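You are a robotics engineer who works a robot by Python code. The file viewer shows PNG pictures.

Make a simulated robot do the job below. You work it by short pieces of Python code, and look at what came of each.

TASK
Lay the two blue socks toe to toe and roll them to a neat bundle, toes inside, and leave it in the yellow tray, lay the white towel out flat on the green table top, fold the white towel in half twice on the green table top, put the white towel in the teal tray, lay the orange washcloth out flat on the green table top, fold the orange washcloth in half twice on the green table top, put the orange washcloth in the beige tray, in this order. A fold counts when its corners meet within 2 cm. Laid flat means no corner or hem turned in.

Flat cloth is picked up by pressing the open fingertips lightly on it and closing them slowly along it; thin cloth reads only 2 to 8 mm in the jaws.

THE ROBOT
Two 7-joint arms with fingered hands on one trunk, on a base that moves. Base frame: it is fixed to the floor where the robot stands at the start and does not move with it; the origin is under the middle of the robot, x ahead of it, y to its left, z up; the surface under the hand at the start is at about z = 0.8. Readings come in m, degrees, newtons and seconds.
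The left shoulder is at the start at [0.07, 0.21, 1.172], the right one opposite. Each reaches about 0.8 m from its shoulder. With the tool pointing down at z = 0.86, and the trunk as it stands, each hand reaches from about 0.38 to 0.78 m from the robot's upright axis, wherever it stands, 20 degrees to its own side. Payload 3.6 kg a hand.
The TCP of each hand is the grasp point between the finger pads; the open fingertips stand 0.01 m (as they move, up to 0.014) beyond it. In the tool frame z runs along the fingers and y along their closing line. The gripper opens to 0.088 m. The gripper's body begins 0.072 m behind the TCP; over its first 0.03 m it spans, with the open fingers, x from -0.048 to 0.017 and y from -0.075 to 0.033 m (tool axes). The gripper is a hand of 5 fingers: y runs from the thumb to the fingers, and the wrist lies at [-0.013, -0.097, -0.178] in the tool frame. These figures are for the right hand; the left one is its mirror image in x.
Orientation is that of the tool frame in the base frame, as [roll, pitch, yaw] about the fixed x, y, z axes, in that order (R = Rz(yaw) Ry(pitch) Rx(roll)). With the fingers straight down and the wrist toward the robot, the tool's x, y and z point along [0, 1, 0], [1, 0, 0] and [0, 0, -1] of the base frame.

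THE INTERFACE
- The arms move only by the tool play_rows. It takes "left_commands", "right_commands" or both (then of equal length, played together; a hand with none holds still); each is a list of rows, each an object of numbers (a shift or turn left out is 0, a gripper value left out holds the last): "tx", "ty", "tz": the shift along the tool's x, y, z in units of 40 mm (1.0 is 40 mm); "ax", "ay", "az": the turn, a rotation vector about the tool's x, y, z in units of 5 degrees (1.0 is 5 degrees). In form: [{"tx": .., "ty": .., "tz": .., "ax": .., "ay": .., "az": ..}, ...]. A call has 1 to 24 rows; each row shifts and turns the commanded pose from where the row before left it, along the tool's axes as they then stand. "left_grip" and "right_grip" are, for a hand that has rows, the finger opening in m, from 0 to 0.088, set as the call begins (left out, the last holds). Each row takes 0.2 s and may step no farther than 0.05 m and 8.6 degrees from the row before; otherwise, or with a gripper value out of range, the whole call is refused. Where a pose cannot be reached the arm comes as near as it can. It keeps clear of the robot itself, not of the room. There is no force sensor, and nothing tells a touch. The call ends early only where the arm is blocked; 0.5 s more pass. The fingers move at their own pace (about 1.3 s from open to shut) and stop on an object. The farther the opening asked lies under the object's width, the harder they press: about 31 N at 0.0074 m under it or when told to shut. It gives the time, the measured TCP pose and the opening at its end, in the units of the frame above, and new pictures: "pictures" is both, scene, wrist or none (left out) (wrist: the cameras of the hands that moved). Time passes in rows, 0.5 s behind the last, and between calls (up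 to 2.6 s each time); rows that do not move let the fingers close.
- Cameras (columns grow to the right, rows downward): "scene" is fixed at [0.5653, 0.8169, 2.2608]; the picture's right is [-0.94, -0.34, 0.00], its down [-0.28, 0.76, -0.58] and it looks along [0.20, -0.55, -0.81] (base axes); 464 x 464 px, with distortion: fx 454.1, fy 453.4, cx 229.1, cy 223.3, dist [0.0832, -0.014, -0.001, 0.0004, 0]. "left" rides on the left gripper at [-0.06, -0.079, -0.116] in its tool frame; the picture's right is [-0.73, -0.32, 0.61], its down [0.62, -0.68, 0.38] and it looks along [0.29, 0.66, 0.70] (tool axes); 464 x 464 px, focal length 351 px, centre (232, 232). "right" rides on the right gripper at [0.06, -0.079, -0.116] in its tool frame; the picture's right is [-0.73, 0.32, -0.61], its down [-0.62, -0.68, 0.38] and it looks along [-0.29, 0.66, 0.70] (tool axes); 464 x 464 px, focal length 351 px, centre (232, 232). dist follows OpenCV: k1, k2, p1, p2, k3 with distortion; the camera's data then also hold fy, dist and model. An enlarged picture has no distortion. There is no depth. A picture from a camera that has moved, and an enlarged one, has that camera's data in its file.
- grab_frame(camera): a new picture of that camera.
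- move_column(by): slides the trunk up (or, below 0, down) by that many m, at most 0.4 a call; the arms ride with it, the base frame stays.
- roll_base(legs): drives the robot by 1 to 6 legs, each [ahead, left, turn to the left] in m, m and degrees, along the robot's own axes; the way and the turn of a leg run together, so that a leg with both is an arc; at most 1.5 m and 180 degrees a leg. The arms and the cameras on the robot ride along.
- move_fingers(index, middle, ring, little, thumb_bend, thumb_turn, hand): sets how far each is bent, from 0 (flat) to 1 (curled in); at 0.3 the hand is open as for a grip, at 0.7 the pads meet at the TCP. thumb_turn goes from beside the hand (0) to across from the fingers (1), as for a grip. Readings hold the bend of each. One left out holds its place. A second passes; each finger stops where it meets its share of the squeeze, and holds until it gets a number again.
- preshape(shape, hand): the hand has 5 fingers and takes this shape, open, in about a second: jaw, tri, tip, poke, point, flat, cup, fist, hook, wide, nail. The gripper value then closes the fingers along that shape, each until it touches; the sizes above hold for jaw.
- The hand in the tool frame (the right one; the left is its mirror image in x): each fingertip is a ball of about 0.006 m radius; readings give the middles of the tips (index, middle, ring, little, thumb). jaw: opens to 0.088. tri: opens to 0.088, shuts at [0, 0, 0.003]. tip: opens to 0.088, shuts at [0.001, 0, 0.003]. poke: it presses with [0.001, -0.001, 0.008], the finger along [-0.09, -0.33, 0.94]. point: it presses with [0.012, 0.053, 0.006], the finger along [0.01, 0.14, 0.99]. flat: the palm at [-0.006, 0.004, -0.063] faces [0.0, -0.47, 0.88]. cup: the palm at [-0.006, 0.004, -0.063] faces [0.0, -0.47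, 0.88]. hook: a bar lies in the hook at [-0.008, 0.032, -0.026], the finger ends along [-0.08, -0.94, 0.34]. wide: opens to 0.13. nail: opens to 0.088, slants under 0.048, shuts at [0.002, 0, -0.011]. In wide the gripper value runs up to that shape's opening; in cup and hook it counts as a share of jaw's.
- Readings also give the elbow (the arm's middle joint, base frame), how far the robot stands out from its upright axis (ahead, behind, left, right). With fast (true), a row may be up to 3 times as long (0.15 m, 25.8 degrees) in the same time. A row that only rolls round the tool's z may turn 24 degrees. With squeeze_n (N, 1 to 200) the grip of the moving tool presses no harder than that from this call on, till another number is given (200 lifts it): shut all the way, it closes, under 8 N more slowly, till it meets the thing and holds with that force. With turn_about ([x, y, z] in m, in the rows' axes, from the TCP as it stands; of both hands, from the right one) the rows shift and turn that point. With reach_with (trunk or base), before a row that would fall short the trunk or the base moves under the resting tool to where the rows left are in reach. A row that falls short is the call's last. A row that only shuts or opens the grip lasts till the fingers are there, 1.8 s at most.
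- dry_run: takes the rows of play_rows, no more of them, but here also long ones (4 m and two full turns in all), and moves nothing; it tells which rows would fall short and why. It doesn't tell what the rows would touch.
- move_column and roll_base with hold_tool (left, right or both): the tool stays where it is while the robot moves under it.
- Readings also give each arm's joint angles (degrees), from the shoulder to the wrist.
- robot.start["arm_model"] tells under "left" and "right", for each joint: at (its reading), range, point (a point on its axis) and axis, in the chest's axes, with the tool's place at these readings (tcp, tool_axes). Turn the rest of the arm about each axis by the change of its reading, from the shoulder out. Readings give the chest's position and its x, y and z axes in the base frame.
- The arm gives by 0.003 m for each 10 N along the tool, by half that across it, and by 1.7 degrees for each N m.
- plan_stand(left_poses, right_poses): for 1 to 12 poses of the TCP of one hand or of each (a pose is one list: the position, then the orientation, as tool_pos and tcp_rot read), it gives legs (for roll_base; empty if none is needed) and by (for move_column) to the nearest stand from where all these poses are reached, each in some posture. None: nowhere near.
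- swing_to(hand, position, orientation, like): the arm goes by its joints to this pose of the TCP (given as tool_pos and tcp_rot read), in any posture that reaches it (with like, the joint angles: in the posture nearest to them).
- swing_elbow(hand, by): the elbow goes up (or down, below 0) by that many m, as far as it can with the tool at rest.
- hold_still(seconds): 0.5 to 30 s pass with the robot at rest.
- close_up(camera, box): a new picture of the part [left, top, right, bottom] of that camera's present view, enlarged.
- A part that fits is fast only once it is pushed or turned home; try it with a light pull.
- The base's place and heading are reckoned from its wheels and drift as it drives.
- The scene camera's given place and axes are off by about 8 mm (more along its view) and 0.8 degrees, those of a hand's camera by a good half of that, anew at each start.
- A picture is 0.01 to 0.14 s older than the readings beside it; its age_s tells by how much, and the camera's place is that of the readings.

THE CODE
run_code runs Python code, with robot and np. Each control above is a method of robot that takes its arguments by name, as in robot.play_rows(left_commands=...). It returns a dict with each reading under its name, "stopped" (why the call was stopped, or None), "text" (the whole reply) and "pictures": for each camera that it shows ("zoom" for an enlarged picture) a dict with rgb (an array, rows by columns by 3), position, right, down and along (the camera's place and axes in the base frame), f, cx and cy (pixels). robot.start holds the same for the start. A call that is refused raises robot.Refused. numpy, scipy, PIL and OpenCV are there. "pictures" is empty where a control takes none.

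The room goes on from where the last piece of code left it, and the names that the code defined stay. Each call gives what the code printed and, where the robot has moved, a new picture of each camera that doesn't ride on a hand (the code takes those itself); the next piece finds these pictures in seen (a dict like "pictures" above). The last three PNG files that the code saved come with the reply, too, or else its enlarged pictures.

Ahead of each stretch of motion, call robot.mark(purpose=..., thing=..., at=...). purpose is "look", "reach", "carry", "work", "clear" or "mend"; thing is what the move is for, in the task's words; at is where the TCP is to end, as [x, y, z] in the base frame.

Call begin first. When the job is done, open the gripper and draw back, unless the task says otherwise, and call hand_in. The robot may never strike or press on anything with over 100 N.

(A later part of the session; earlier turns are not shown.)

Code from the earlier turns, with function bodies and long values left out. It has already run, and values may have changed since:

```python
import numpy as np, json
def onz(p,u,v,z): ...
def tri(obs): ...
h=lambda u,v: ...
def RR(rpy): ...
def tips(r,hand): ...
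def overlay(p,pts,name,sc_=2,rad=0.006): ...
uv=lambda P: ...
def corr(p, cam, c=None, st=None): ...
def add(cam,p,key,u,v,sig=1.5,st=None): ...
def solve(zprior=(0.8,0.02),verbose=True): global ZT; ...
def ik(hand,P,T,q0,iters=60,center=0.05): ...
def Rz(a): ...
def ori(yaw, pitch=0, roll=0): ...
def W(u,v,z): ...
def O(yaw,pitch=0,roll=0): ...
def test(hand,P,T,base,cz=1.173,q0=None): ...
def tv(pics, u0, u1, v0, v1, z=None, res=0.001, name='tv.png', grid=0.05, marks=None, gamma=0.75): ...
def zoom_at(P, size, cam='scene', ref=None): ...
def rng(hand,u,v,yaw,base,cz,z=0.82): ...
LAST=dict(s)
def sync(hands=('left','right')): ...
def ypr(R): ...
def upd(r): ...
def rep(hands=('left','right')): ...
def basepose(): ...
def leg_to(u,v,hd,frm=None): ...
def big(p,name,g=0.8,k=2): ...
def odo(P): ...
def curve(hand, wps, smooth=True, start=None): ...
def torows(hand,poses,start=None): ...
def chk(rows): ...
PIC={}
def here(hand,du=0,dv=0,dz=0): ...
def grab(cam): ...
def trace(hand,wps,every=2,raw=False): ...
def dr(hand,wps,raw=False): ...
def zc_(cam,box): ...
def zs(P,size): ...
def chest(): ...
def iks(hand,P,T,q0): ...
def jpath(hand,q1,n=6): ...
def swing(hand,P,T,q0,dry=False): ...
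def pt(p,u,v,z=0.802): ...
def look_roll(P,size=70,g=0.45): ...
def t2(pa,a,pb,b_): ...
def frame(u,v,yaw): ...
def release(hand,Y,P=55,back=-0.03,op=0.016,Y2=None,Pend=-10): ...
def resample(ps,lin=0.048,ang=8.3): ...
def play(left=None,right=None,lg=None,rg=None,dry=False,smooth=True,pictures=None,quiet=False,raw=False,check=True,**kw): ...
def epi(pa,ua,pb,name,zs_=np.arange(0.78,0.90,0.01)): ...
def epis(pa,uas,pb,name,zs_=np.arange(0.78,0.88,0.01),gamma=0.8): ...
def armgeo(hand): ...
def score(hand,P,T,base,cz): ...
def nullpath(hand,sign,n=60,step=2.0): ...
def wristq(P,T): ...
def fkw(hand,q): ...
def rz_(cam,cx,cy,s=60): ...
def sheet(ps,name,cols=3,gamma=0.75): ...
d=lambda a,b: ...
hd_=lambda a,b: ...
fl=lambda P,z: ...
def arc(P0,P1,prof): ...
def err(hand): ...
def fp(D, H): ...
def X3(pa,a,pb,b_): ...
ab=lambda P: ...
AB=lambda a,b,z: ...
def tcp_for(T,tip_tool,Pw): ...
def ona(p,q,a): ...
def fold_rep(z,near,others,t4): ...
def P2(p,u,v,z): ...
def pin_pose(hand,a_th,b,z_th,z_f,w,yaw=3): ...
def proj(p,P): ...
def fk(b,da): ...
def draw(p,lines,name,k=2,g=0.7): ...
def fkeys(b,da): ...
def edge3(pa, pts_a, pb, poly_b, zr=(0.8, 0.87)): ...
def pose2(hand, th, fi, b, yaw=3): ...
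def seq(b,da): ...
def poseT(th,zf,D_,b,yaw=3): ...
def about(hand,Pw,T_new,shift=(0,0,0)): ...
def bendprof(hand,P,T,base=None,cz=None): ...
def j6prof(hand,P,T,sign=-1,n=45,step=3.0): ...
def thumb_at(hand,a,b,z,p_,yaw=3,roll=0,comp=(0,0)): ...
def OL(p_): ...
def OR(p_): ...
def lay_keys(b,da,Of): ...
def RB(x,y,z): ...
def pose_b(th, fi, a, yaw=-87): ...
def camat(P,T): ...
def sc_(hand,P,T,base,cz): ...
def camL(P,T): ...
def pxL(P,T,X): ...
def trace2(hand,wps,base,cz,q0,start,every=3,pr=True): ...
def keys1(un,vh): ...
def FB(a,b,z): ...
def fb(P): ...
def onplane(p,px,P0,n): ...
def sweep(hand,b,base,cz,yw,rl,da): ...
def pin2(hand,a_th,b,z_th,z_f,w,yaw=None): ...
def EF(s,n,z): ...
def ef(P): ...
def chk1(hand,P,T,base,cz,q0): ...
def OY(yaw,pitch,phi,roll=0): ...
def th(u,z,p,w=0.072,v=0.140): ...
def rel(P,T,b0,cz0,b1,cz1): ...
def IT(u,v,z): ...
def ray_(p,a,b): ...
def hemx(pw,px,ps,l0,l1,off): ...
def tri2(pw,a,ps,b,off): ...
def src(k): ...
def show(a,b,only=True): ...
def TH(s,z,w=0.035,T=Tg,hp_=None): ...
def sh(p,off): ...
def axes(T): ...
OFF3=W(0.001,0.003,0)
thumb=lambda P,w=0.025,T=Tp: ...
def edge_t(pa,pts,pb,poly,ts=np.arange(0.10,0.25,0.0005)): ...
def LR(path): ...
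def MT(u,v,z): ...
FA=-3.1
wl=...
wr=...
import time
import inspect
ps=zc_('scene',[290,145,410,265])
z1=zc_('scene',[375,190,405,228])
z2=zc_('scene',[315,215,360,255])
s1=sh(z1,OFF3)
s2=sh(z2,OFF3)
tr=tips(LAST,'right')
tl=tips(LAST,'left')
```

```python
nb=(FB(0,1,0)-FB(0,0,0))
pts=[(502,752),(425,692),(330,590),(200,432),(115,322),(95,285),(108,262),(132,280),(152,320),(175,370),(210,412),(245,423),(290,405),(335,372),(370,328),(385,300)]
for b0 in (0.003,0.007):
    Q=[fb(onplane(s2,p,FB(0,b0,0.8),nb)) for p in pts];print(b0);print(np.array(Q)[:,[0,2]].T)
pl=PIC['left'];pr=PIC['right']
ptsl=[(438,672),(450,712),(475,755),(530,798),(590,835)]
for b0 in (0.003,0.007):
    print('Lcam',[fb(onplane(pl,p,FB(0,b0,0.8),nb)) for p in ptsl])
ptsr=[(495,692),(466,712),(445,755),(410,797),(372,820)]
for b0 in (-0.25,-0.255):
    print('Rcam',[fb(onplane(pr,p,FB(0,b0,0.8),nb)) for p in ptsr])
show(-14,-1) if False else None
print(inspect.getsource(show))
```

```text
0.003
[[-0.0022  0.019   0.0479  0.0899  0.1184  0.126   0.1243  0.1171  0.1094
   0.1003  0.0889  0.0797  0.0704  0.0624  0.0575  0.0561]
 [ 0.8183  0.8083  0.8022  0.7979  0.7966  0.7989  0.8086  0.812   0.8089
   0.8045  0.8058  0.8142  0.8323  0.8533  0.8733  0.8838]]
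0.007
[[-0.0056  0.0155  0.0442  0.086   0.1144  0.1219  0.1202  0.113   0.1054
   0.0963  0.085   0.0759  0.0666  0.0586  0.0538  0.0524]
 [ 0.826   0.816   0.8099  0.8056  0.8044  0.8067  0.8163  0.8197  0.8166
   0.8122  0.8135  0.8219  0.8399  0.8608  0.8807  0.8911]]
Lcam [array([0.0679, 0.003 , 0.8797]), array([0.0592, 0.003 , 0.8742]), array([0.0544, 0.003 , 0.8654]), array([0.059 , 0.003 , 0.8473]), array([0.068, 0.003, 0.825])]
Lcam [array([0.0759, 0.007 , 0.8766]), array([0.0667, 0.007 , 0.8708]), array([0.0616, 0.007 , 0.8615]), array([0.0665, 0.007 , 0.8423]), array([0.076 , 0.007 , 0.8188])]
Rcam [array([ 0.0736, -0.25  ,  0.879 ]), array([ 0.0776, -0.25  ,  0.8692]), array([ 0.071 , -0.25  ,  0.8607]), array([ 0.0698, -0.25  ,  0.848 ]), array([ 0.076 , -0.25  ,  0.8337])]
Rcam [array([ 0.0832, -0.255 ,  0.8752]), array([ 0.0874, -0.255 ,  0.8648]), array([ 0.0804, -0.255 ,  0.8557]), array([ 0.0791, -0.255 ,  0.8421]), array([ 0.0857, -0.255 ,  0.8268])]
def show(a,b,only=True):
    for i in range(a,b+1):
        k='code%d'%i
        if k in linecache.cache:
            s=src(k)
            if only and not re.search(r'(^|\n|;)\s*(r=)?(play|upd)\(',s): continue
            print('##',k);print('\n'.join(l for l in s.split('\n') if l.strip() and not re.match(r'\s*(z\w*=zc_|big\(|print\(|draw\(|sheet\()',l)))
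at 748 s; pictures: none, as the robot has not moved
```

```python
import linecache
ks=sorted(int(k[4:]) for k in linecache.cache if k.startswith('code') and k[4:].isdigit())
zl=zc_('left',[170,260,340,430]);big(zl,'a.png',0.6)
zr=zc_('right',[130,255,300,425]);big(zr,'b.png',0.6)
zs=zc_('scene',[366,195,394,223]);big(zs,'c.png',0.6)
```

```text
at 748 s; pictures: a.png, b.png, c.png
```

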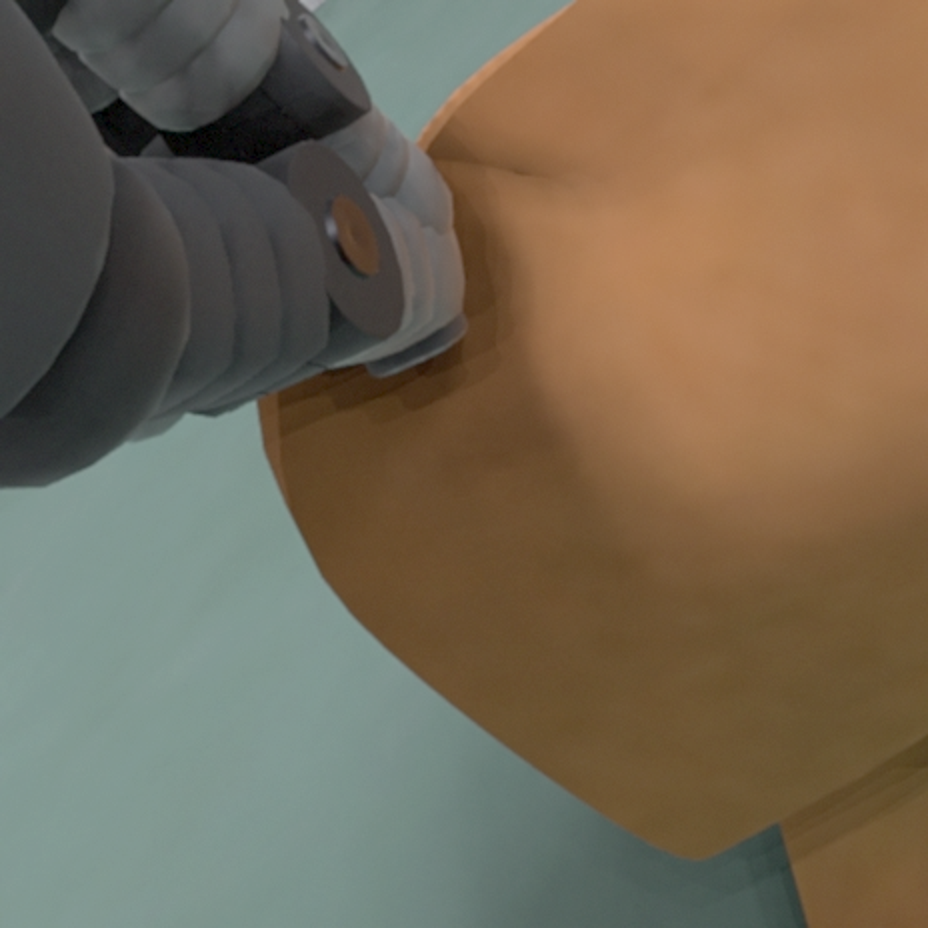

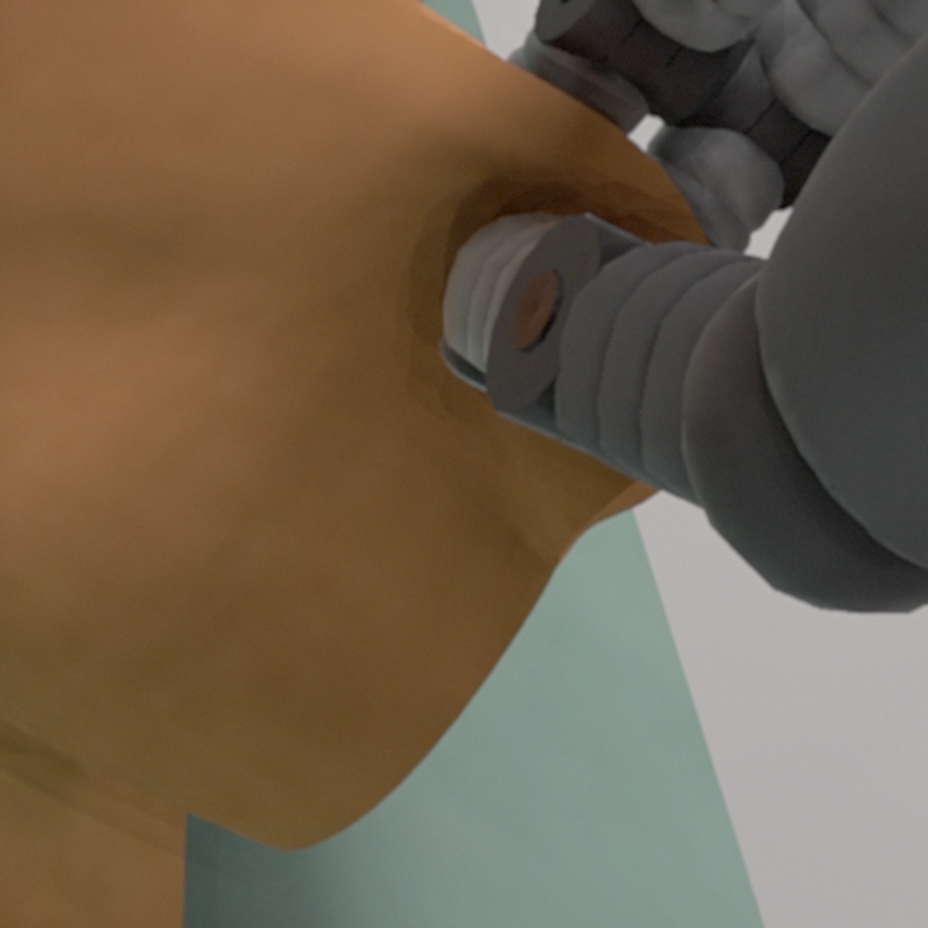

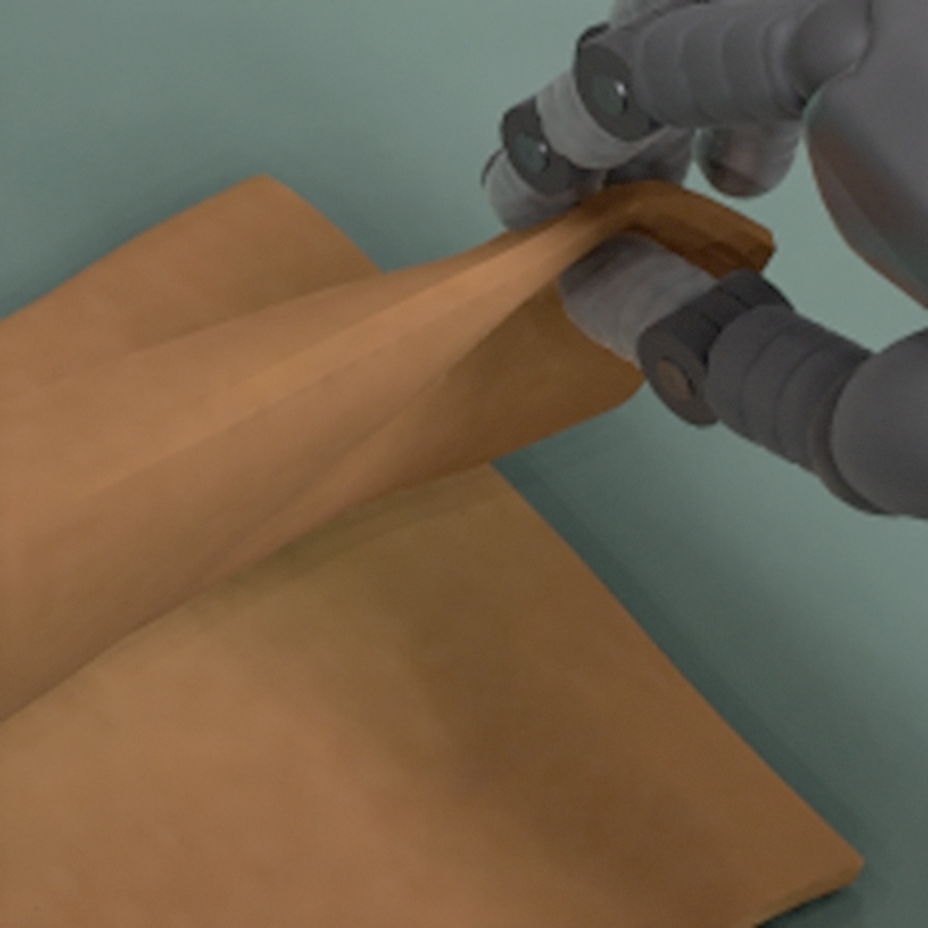

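```python
wl=[(3,FB(0.095,-0.016,0.918),O(FA-3,-38,-2)),(4,FB(0.145,-0.016,0.93),O(FA-2,-34,-1))]
wr=[(3,FB(0.10,-0.227,0.916),O(FA+3,-38,2)),(4,FB(0.152,-0.227,0.927),O(FA+2,-34,1))]
trace('left',wl,2);trace('right',wr,2)
```

```text
2 [ 29.  46. -72. 125. -33. -66.  86.] 0.0 0.0 elb [0.309 0.493 1.017] wr [0.416 0.222 0.991]
4 [ 26.  42. -62. 123. -27. -63.  78.] 0.0 0.0 elb [0.306 0.479 1.003] wr [0.441 0.219 1.006]
6 [ 26.  38. -57. 119. -21. -62.  70.] 0.0 0.0 elb [0.314 0.463 0.994] wr [0.469 0.215 1.019]
2 [  4.  32. -46. 125. -39. -61.  68.] 0.0 0.0 elb [ 0.232 -0.272  0.949] wr [ 0.406 -0.04   0.989]
4 [  5.  26. -39. 123. -33. -59.  59.] 0.0 0.0 elb [ 0.238 -0.248  0.938] wr [ 0.432 -0.04   1.003]
6 [  7.  22. -35. 120. -27. -59.  51.] 0.0 0.0 elb [ 0.252 -0.226  0.933] wr [ 0.461 -0.039  1.016]
at 748 s; pictures: none, as the robot has not moved
```

```python
robot.mark(purpose='mend',thing='orange washcloth',at=list(map(float,wl[-1][1])))
r=play(left=wl,right=wr,pictures='wrist')
ps=zc_('scene',[305,170,405,270])
big(PIC['left'],'l.png');big(PIC['right'],'r.png');big(ps,'s.png',0.7)
```

```text
t 749.9 stopped None base [0.117 0.08  0.5  ] chest z 1.2181
  left [0.6615 0.1832 0.9314] [ -5.3 -34.1  -1.1] err mm [ 0.6 -0.   1.4] w 0.0 q [48, 44, -80, 118, -17, -67, 87] elb [0.369 0.484 1.061] bend [0.72, 0.7, 0.72, 0.72, 0.7, 1.0] tipz [0.9285 0.9296 0.9292 0.939  0.9257]
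  right [ 0.6564 -0.0275  0.9288] [ -1.  -34.1   1. ] err mm [-0.1  0.3  1.8] w 0.0064 q [23, 34, -52, 119, -24, -68, 68] elb [ 0.317 -0.282  0.977] bend [0.67, 0.69, 0.71, 0.71, 0.68, 1.0] tipz [0.9321 0.9301 0.9293 0.9394 0.9265]
at 750 s; pictures: scene, l.png, r.png, s.png
```

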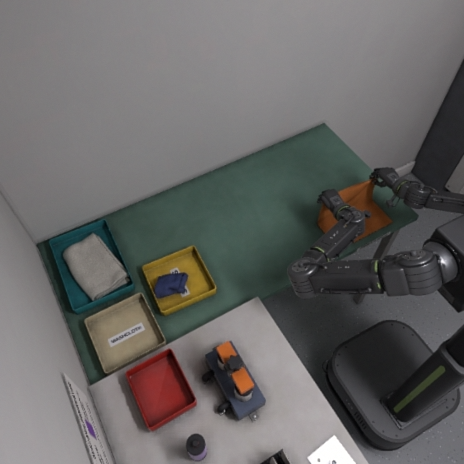

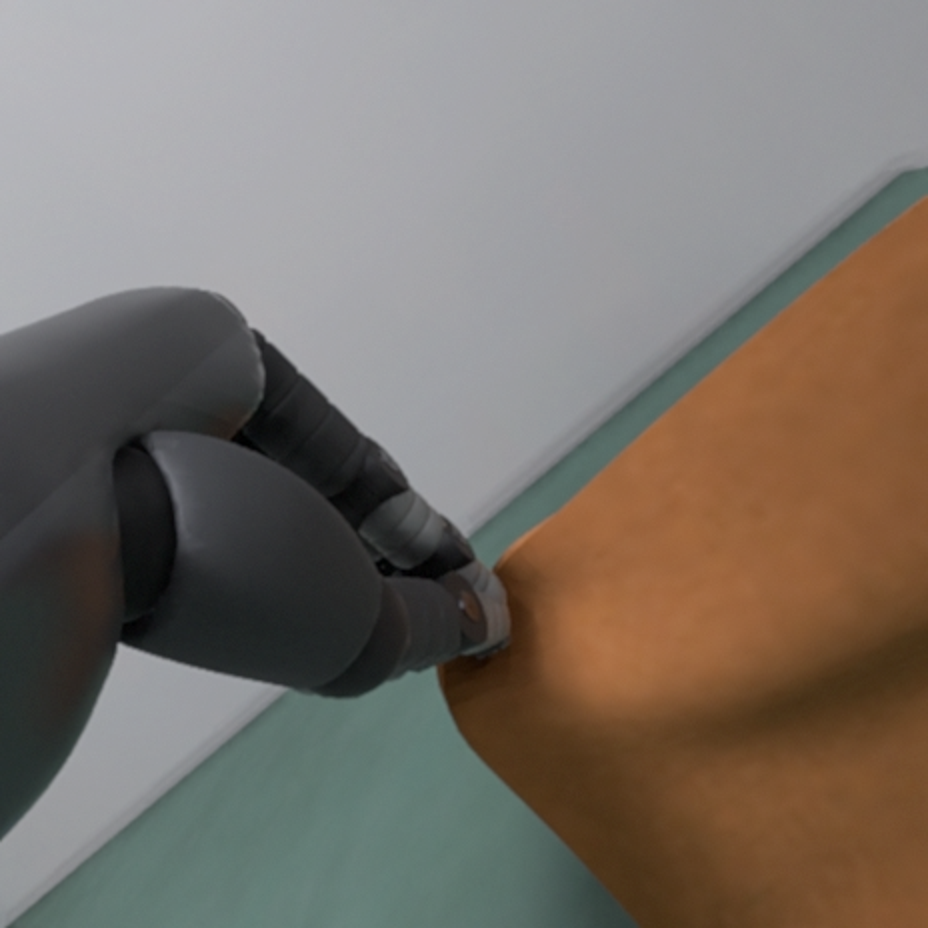

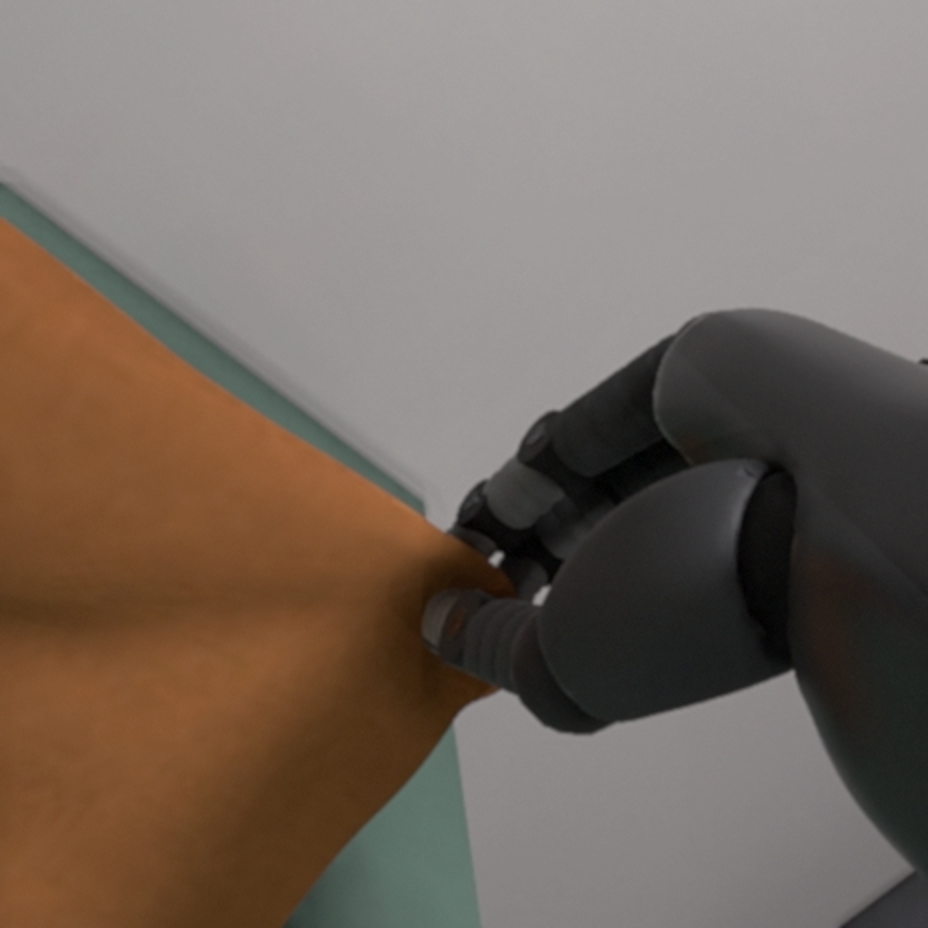

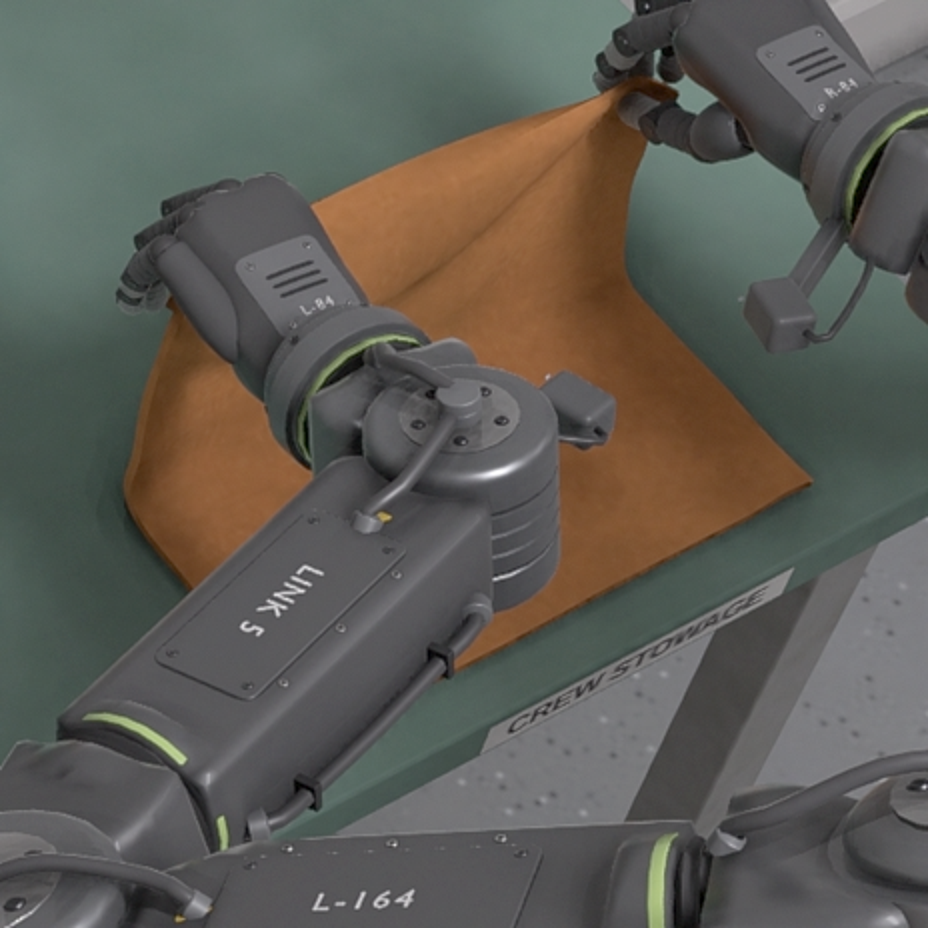

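```python
print(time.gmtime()[3:6]);rep()
s0=sh(ps,OFF3)
print('NR',fb(P2(s0,812,482,0.8035)))
for b0 in (0.003,0.007):
    Q=np.array([fb(onplane(s0,p,FB(0,b0,0.8),nb)) for p in [(190,588),(160,553),(132,517),(125,490),(133,455),(141,410),(155,365),(175,312)]]);print(b0);print(Q[:,[0,2]].T)
for b0 in (-0.25,-0.255):
    Q=np.array([fb(onplane(s0,p,FB(0,b0,0.8),nb)) for p in [(812,482),(720,378),(645,300),(625,270),(625,240),(629,200),(645,147),(677,96)]]);print(b0);print(Q[:,[0,2]].T)
print('near hem',[fb(P2(s0,*p,0.8035)) for p in [(790,493),(700,540),(600,590),(500,640),(455,662)]])
zs=zc_('scene',[310,195,345,240]);big(zs,'a.png',0.7)
zs2=zc_('scene',[360,172,400,228]);big(zs2,'b.png',0.7)
```

```text
(13, 22, 9)
t 749.9 stopped None base [0.117 0.08  0.5  ] chest z 1.2181
  left [0.6615 0.1832 0.9314] [ -5.3 -34.1  -1.1] err mm [ 0.6 -0.   1.4] w 0.0 q [48, 44, -80, 118, -17, -67, 87] elb [0.369 0.484 1.061] bend [0.72, 0.7, 0.72, 0.72, 0.7, 1.0] tipz [0.9285 0.9296 0.9292 0.939  0.9257]
  right [ 0.6564 -0.0275  0.9288] [ -1.  -34.1   1. ] err mm [-0.1  0.3  1.8] w 0.0064 q [23, 34, -52, 119, -24, -68, 68] elb [ 0.317 -0.282  0.977] bend [0.67, 0.69, 0.71, 0.71, 0.68, 1.0] tipz [0.9321 0.9301 0.9293 0.9394 0.9265]
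NR [ 0.0175 -0.2583  0.8035]
0.003
[[0.0899 0.1119 0.1333 0.1414 0.142  0.1441 0.1428 0.1393]
 [0.7987 0.7957 0.7946 0.804  0.8283 0.8573 0.8894 0.9283]]
0.007
[[0.086  0.1079 0.1292 0.1373 0.1379 0.1399 0.1386 0.1352]
 [0.8065 0.8034 0.8024 0.8117 0.8359 0.8647 0.8967 0.9353]]
-0.25
[[0.0121 0.0741 0.125  0.1407 0.1466 0.1523 0.1545 0.1487]
 [0.8154 0.8138 0.8092 0.8124 0.8266 0.8475 0.8802 0.9191]]
-0.255
[[0.0154 0.0776 0.1288 0.1446 0.1505 0.1562 0.1585 0.1527]
 [0.8083 0.8066 0.802  0.8052 0.8195 0.8405 0.8734 0.9124]]
near hem [array([ 0.017 , -0.2465,  0.8035]), array([ 0.0141, -0.1981,  0.8035]), array([ 0.0118, -0.1458,  0.8035]), array([ 0.0096, -0.0943,  0.8035]), array([ 0.0088, -0.0716,  0.8035])]
at 750 s; pictures: a.png, b.png
```

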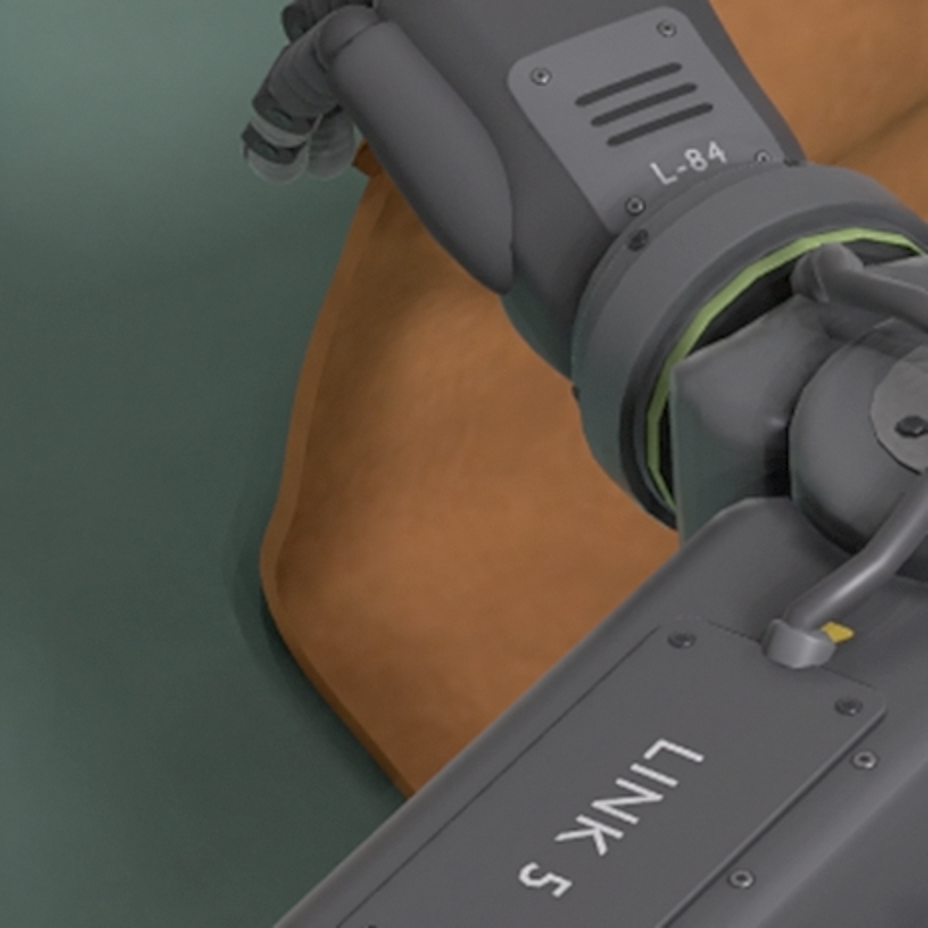

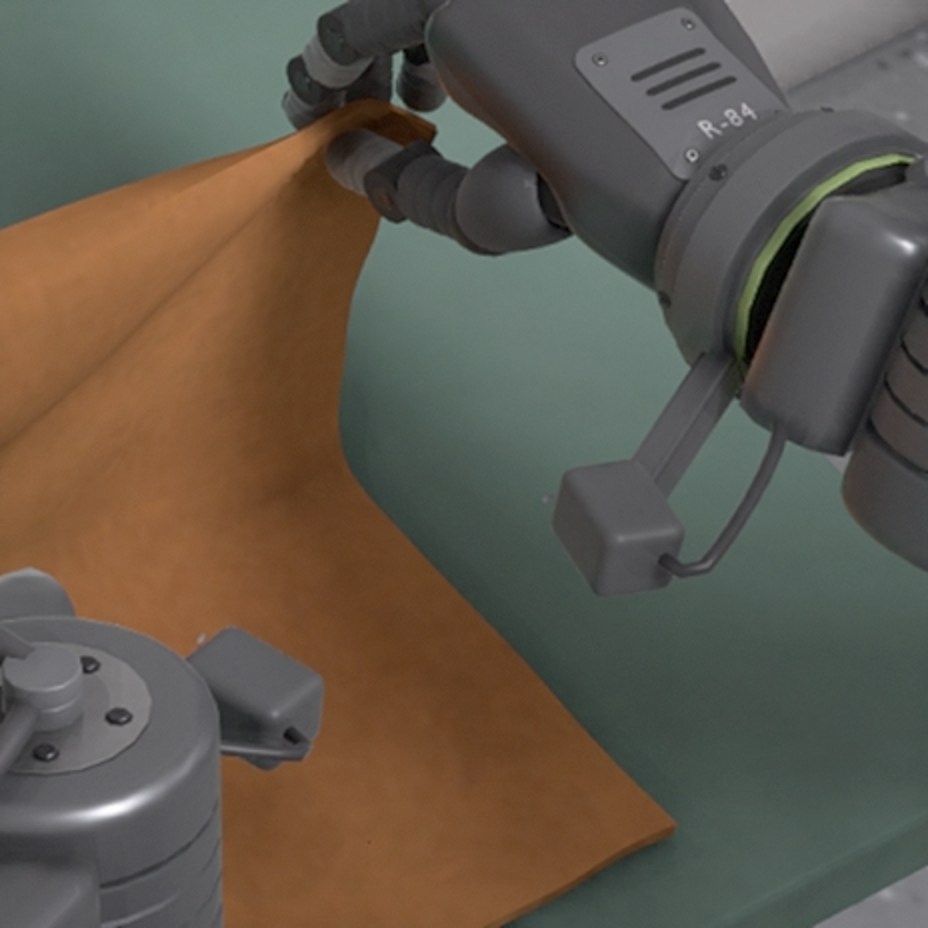

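```python
wl=[(3,FB(0.104,-0.014,0.912),O(FA-2,-37,-1)),(3,FB(0.066,-0.015,0.881),O(FA-2,-42,-2)),(3,FB(0.036,-0.016,0.848),O(FA-2,-46,-2))]
wr=[(3,FB(0.115,-0.226,0.911),O(FA+3,-37,1)),(3,FB(0.079,-0.228,0.880),O(FA+4,-42,2)),(3,FB(0.051,-0.230,0.847),O(FA+5,-46,2))]
trace('left',wl+[(3,FB(0.012,-0.016,0.822),O(FA-2,-48,-2))],3);trace('right',wr+[(3,FB(0.029,-0.230,0.822),O(FA+5,-48,2))],3)
robot.mark(purpose='work',thing='orange washcloth: first fold',at=list(map(float,FB(0.012,-0.016,0.822))))
r=play(left=wl,right=wr,pictures='wrist')
ps=zc_('scene',[310,180,410,280])
big(PIC['left'],'l.png');big(PIC['right'],'r.png');big(ps,'s.png',0.7)
```

```text
3 [ 29.  43. -68. 122. -29. -65.  82.] 0.0 0.0 elb [0.316 0.483 1.012] wr [0.438 0.218 0.995]
6 [ 10.  40. -59. 121. -48. -58.  85.] 0.0 0.0 elb [0.247 0.472 0.974] wr [0.393 0.22  0.948]
9 [ -2.  37. -53. 116. -66. -52.  94.] 0.0 0.0 elb [0.196 0.457 0.958] wr [0.359 0.221 0.901]
12 [ -9.  34. -51. 112. -79. -49. 102.] 0.0 0.0 elb [0.166 0.447 0.952] wr [0.333 0.222 0.869]
3 [  7.  29. -43. 122. -34. -60.  63.] 0.0 0.0 elb [ 0.249 -0.259  0.945] wr [ 0.435 -0.039  0.994]
6 [ -6.  27. -39. 120. -51. -49.  71.] 0.0 0.0 elb [ 0.186 -0.249  0.935] wr [ 0.393 -0.043  0.947]
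9 [-13.  25. -38. 115. -71. -42.  86.] 0.0 0.0 elb [ 0.148 -0.244  0.936] wr [ 0.361 -0.046  0.9  ]
12 [-16.  25. -40. 111. -84. -43.  99.] 0.0 0.0 elb [ 0.134 -0.244  0.939] wr [ 0.337 -0.045  0.869]
t 752.5 stopped None base [0.117 0.08  0.5  ] chest z 1.2191
  left [0.5512 0.1884 0.8482] [ -5.5 -46.2  -1.8] err mm [-0.9 -0.7  0.2] w 0.0 q [19, 44, -79, 116, -61, -68, 103] elb [0.268 0.482 0.992] bend [0.72, 0.7, 0.72, 0.72, 0.7, 1.0] tipz [0.8447 0.8475 0.8453 0.8541 0.8417]
  right [ 0.554  -0.025   0.8462] [  1.9 -45.9   1.8] err mm [-1.5  0.4 -0.8] w 0.006 q [3, 38, -60, 115, -65, -60, 96] elb [ 0.217 -0.296  0.96 ] bend [0.66, 0.69, 0.71, 0.71, 0.68, 1.0] tipz [0.8515 0.8492 0.8471 0.856  0.8434]
at 752 s; pictures: scene, l.png, r.png, s.png
```

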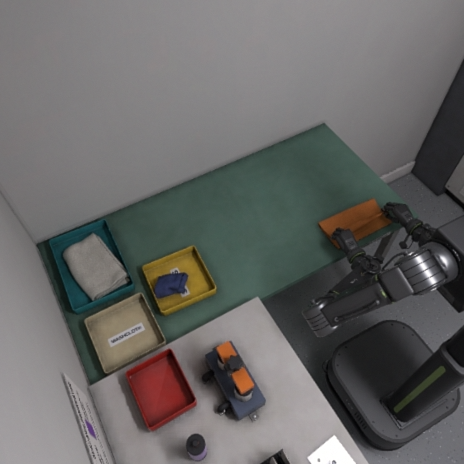

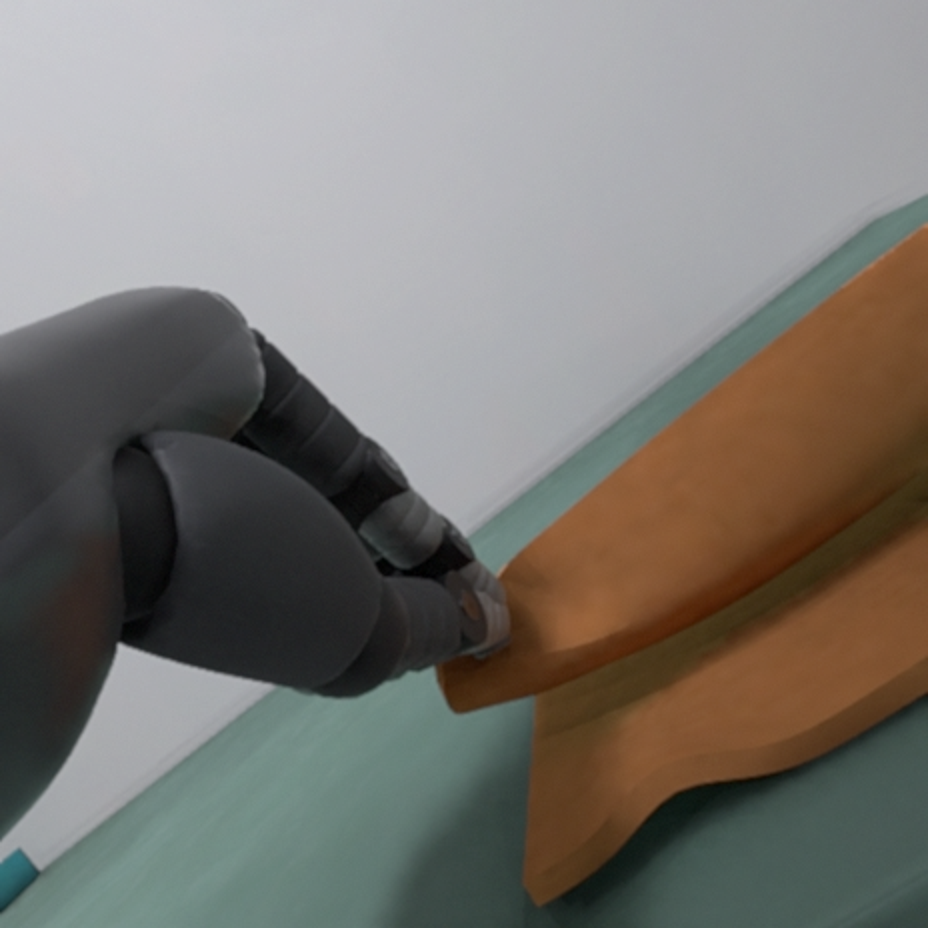

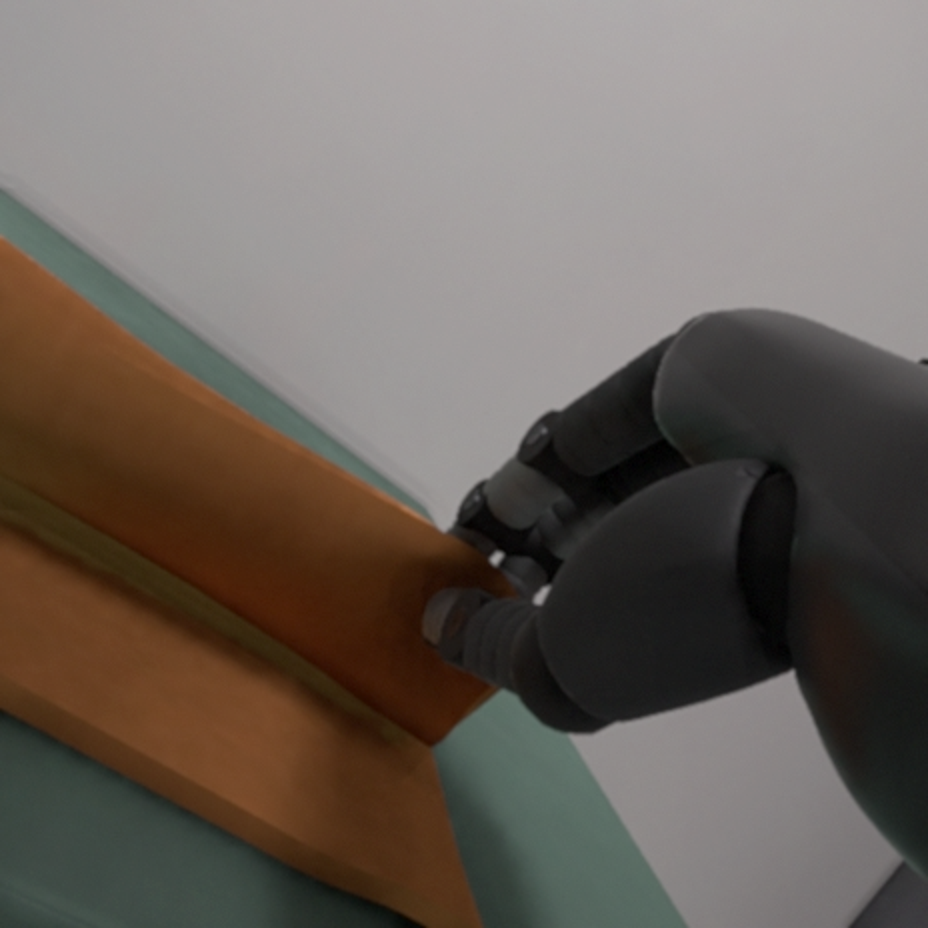

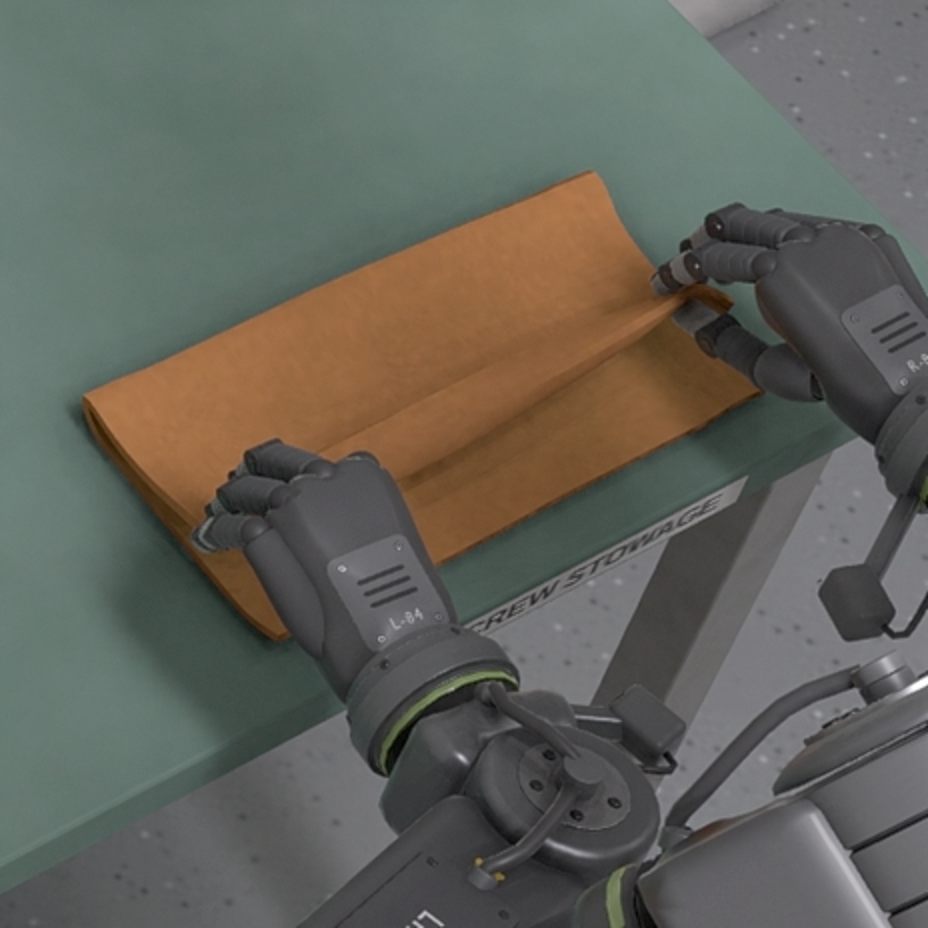

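```python
s0=sh(ps,OFF3);pl=PIC['left'];pr=PIC['right']
print('loop L',fb(P2(s0,85,400,0.81)),'loop R',fb(P2(s0,594,171,0.816)),'mid',fb(P2(s0,360,270,0.814)))
print('NL scene',fb(P2(s0,277,636,0.8035)),'NL cam',fb(P2(pl,540,906,0.7995)),fb(P2(pl,527,884,0.8035)))
print('left side cam',[fb(P2(pl,*p,0.8035)) for p in[(535,700),(531,770),(527,850)]])
print('hem cam L',[fb(P2(pl,*p,0.7995)) for p in[(600,868),(780,772),(850,738),(925,697)]])
print('hem cam R',[fb(P2(pr,*p,0.7995)) for p in[(5,712),(150,790),(300,870),(430,925)]])
print('right side cam',[fb(P2(pr,*p,0.8035)) for p in[(432,748),(455,840),(480,925)]])
for z in(0.838,0.843):print('held R',fb(P2(s0,733,306,z)))
zs=zc_('scene',[315,215,350,255]);big(zs,'a.png',0.7)
zs2=zc_('scene',[368,192,400,228]);big(zs2,'b.png',0.7)
zl=zc_('left',[190,260,394,464]);big(zl,'c.png',0.6)
```

```text
loop L [0.136  0.0047 0.81  ] loop R [ 0.1389 -0.2552  0.816 ] mid [ 0.1399 -0.135   0.814 ]
NL scene [ 0.0057 -0.005   0.8035] NL cam [ 0.0095 -0.0008  0.7995] [ 0.0106 -0.0009  0.8035]
left side cam [array([0.0837, 0.0054, 0.8035]), array([0.0481, 0.0026, 0.8035]), array([2.010e-02, 3.000e-04, 8.035e-01])]
hem cam L [array([ 0.0104, -0.0141,  0.7995]), array([ 0.0087, -0.0499,  0.7995]), array([ 0.0075, -0.0619,  0.7995]), array([ 0.0071, -0.0743,  0.7995])]
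hem cam R [array([ 0.0163, -0.1726,  0.7995]), array([ 0.0182, -0.197 ,  0.7995]), array([ 0.0205, -0.2258,  0.7995]), array([ 0.0264, -0.2547,  0.7995])]
right side cam [array([ 0.0869, -0.2595,  0.8035]), array([ 0.0508, -0.2616,  0.8035]), array([ 0.0281, -0.264 ,  0.8035])]
held R [ 0.0426 -0.2484  0.838 ]
held R [ 0.0402 -0.2448  0.843 ]
at 752 s; pictures: a.png, b.png, c.png
```

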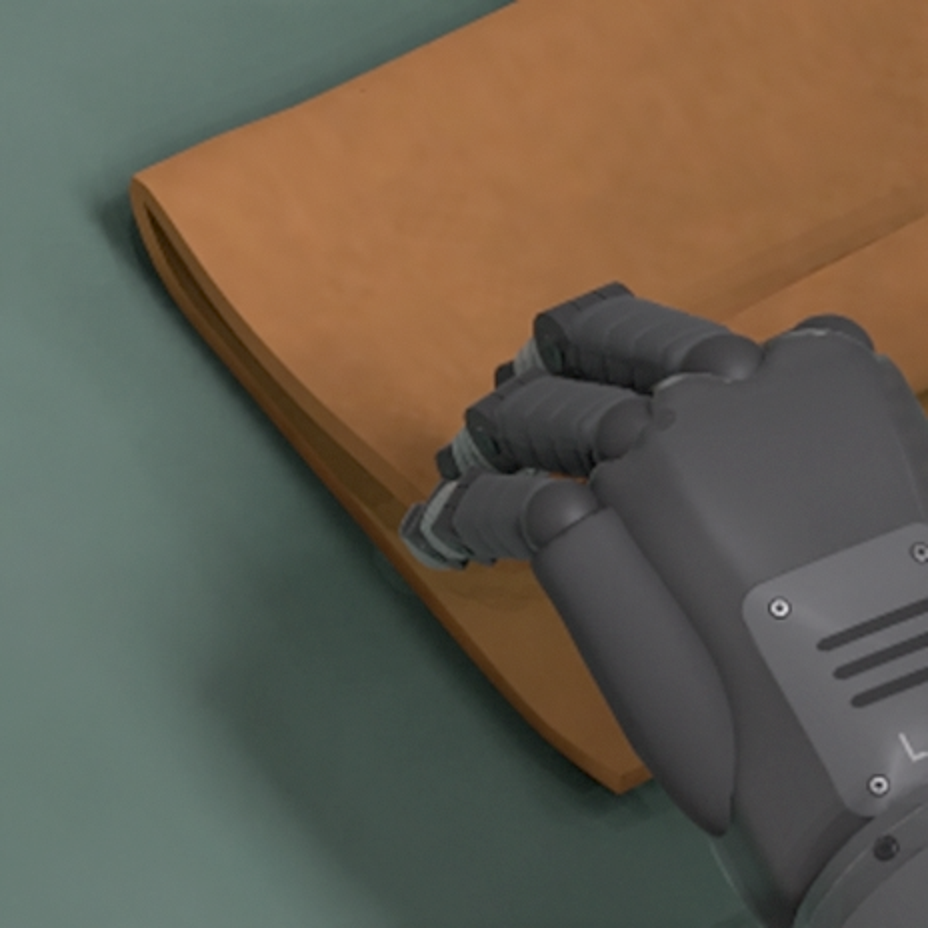

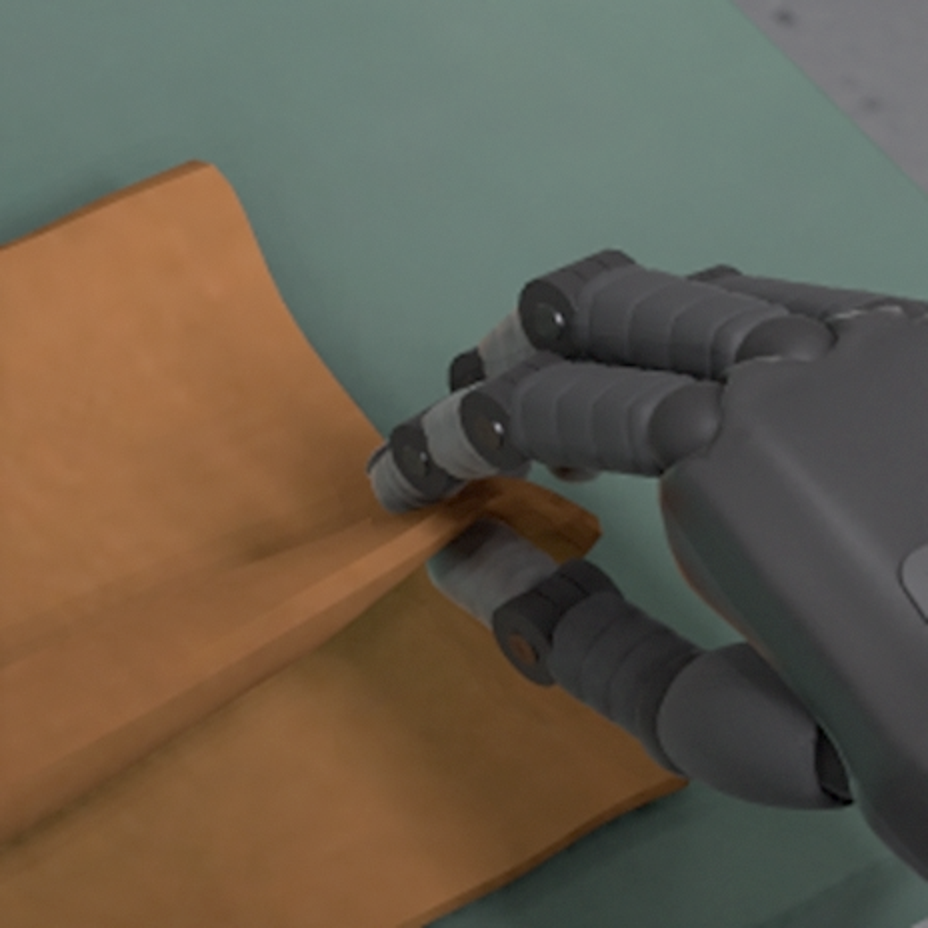

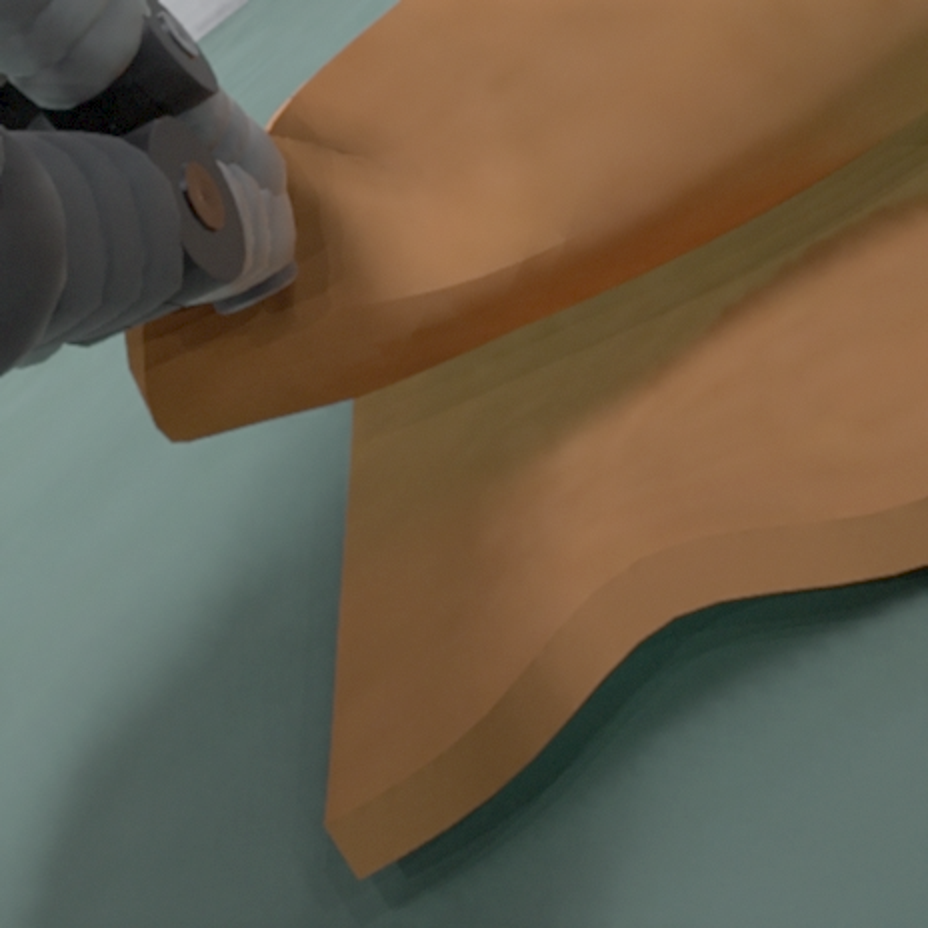

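```python
wl=[(2,FB(0.024,-0.016,0.833),O(FA-1,-47,-2)),(2,FB(0.0125,-0.0155,0.822),O(FA,-48,-2))]
wr=[(2,FB(0.041,-0.2305,0.833),O(FA+5,-47,2)),(2,FB(0.0315,-0.2305,0.8225),O(FA+5,-48,2))]
r=play(left=wl,right=wr,pictures='wrist')
ps=zc_('scene',[310,180,410,280])
big(PIC['left'],'l.png');big(PIC['right'],'r.png');big(ps,'s.png',0.7)
```

```text
t 753.8 stopped None base [0.117 0.08  0.5  ] chest z 1.2188
  left [0.5279 0.1893 0.8237] [ -3.4 -48.1  -1.9] err mm [-0.7 -1.5  1.7] w 0.0 q [10, 41, -75, 112, -71, -68, 107] elb [0.24  0.473 0.975] bend [0.72, 0.7, 0.72, 0.72, 0.7, 1.0] tipz [0.8201 0.8232 0.8207 0.8293 0.8172]
  right [ 0.5374 -0.0254  0.8226] [  2.1 -48.3   1.9] err mm [ 1.4 -0.6  0.1] w 0.006 q [0, 36, -62, 110, -75, -61, 103] elb [ 0.208 -0.29   0.957] bend [0.66, 0.69, 0.71, 0.71, 0.68, 1.0] tipz [0.8283 0.8259 0.8236 0.8322 0.8197]
at 754 s; pictures: scene, l.png, r.png, s.png
```

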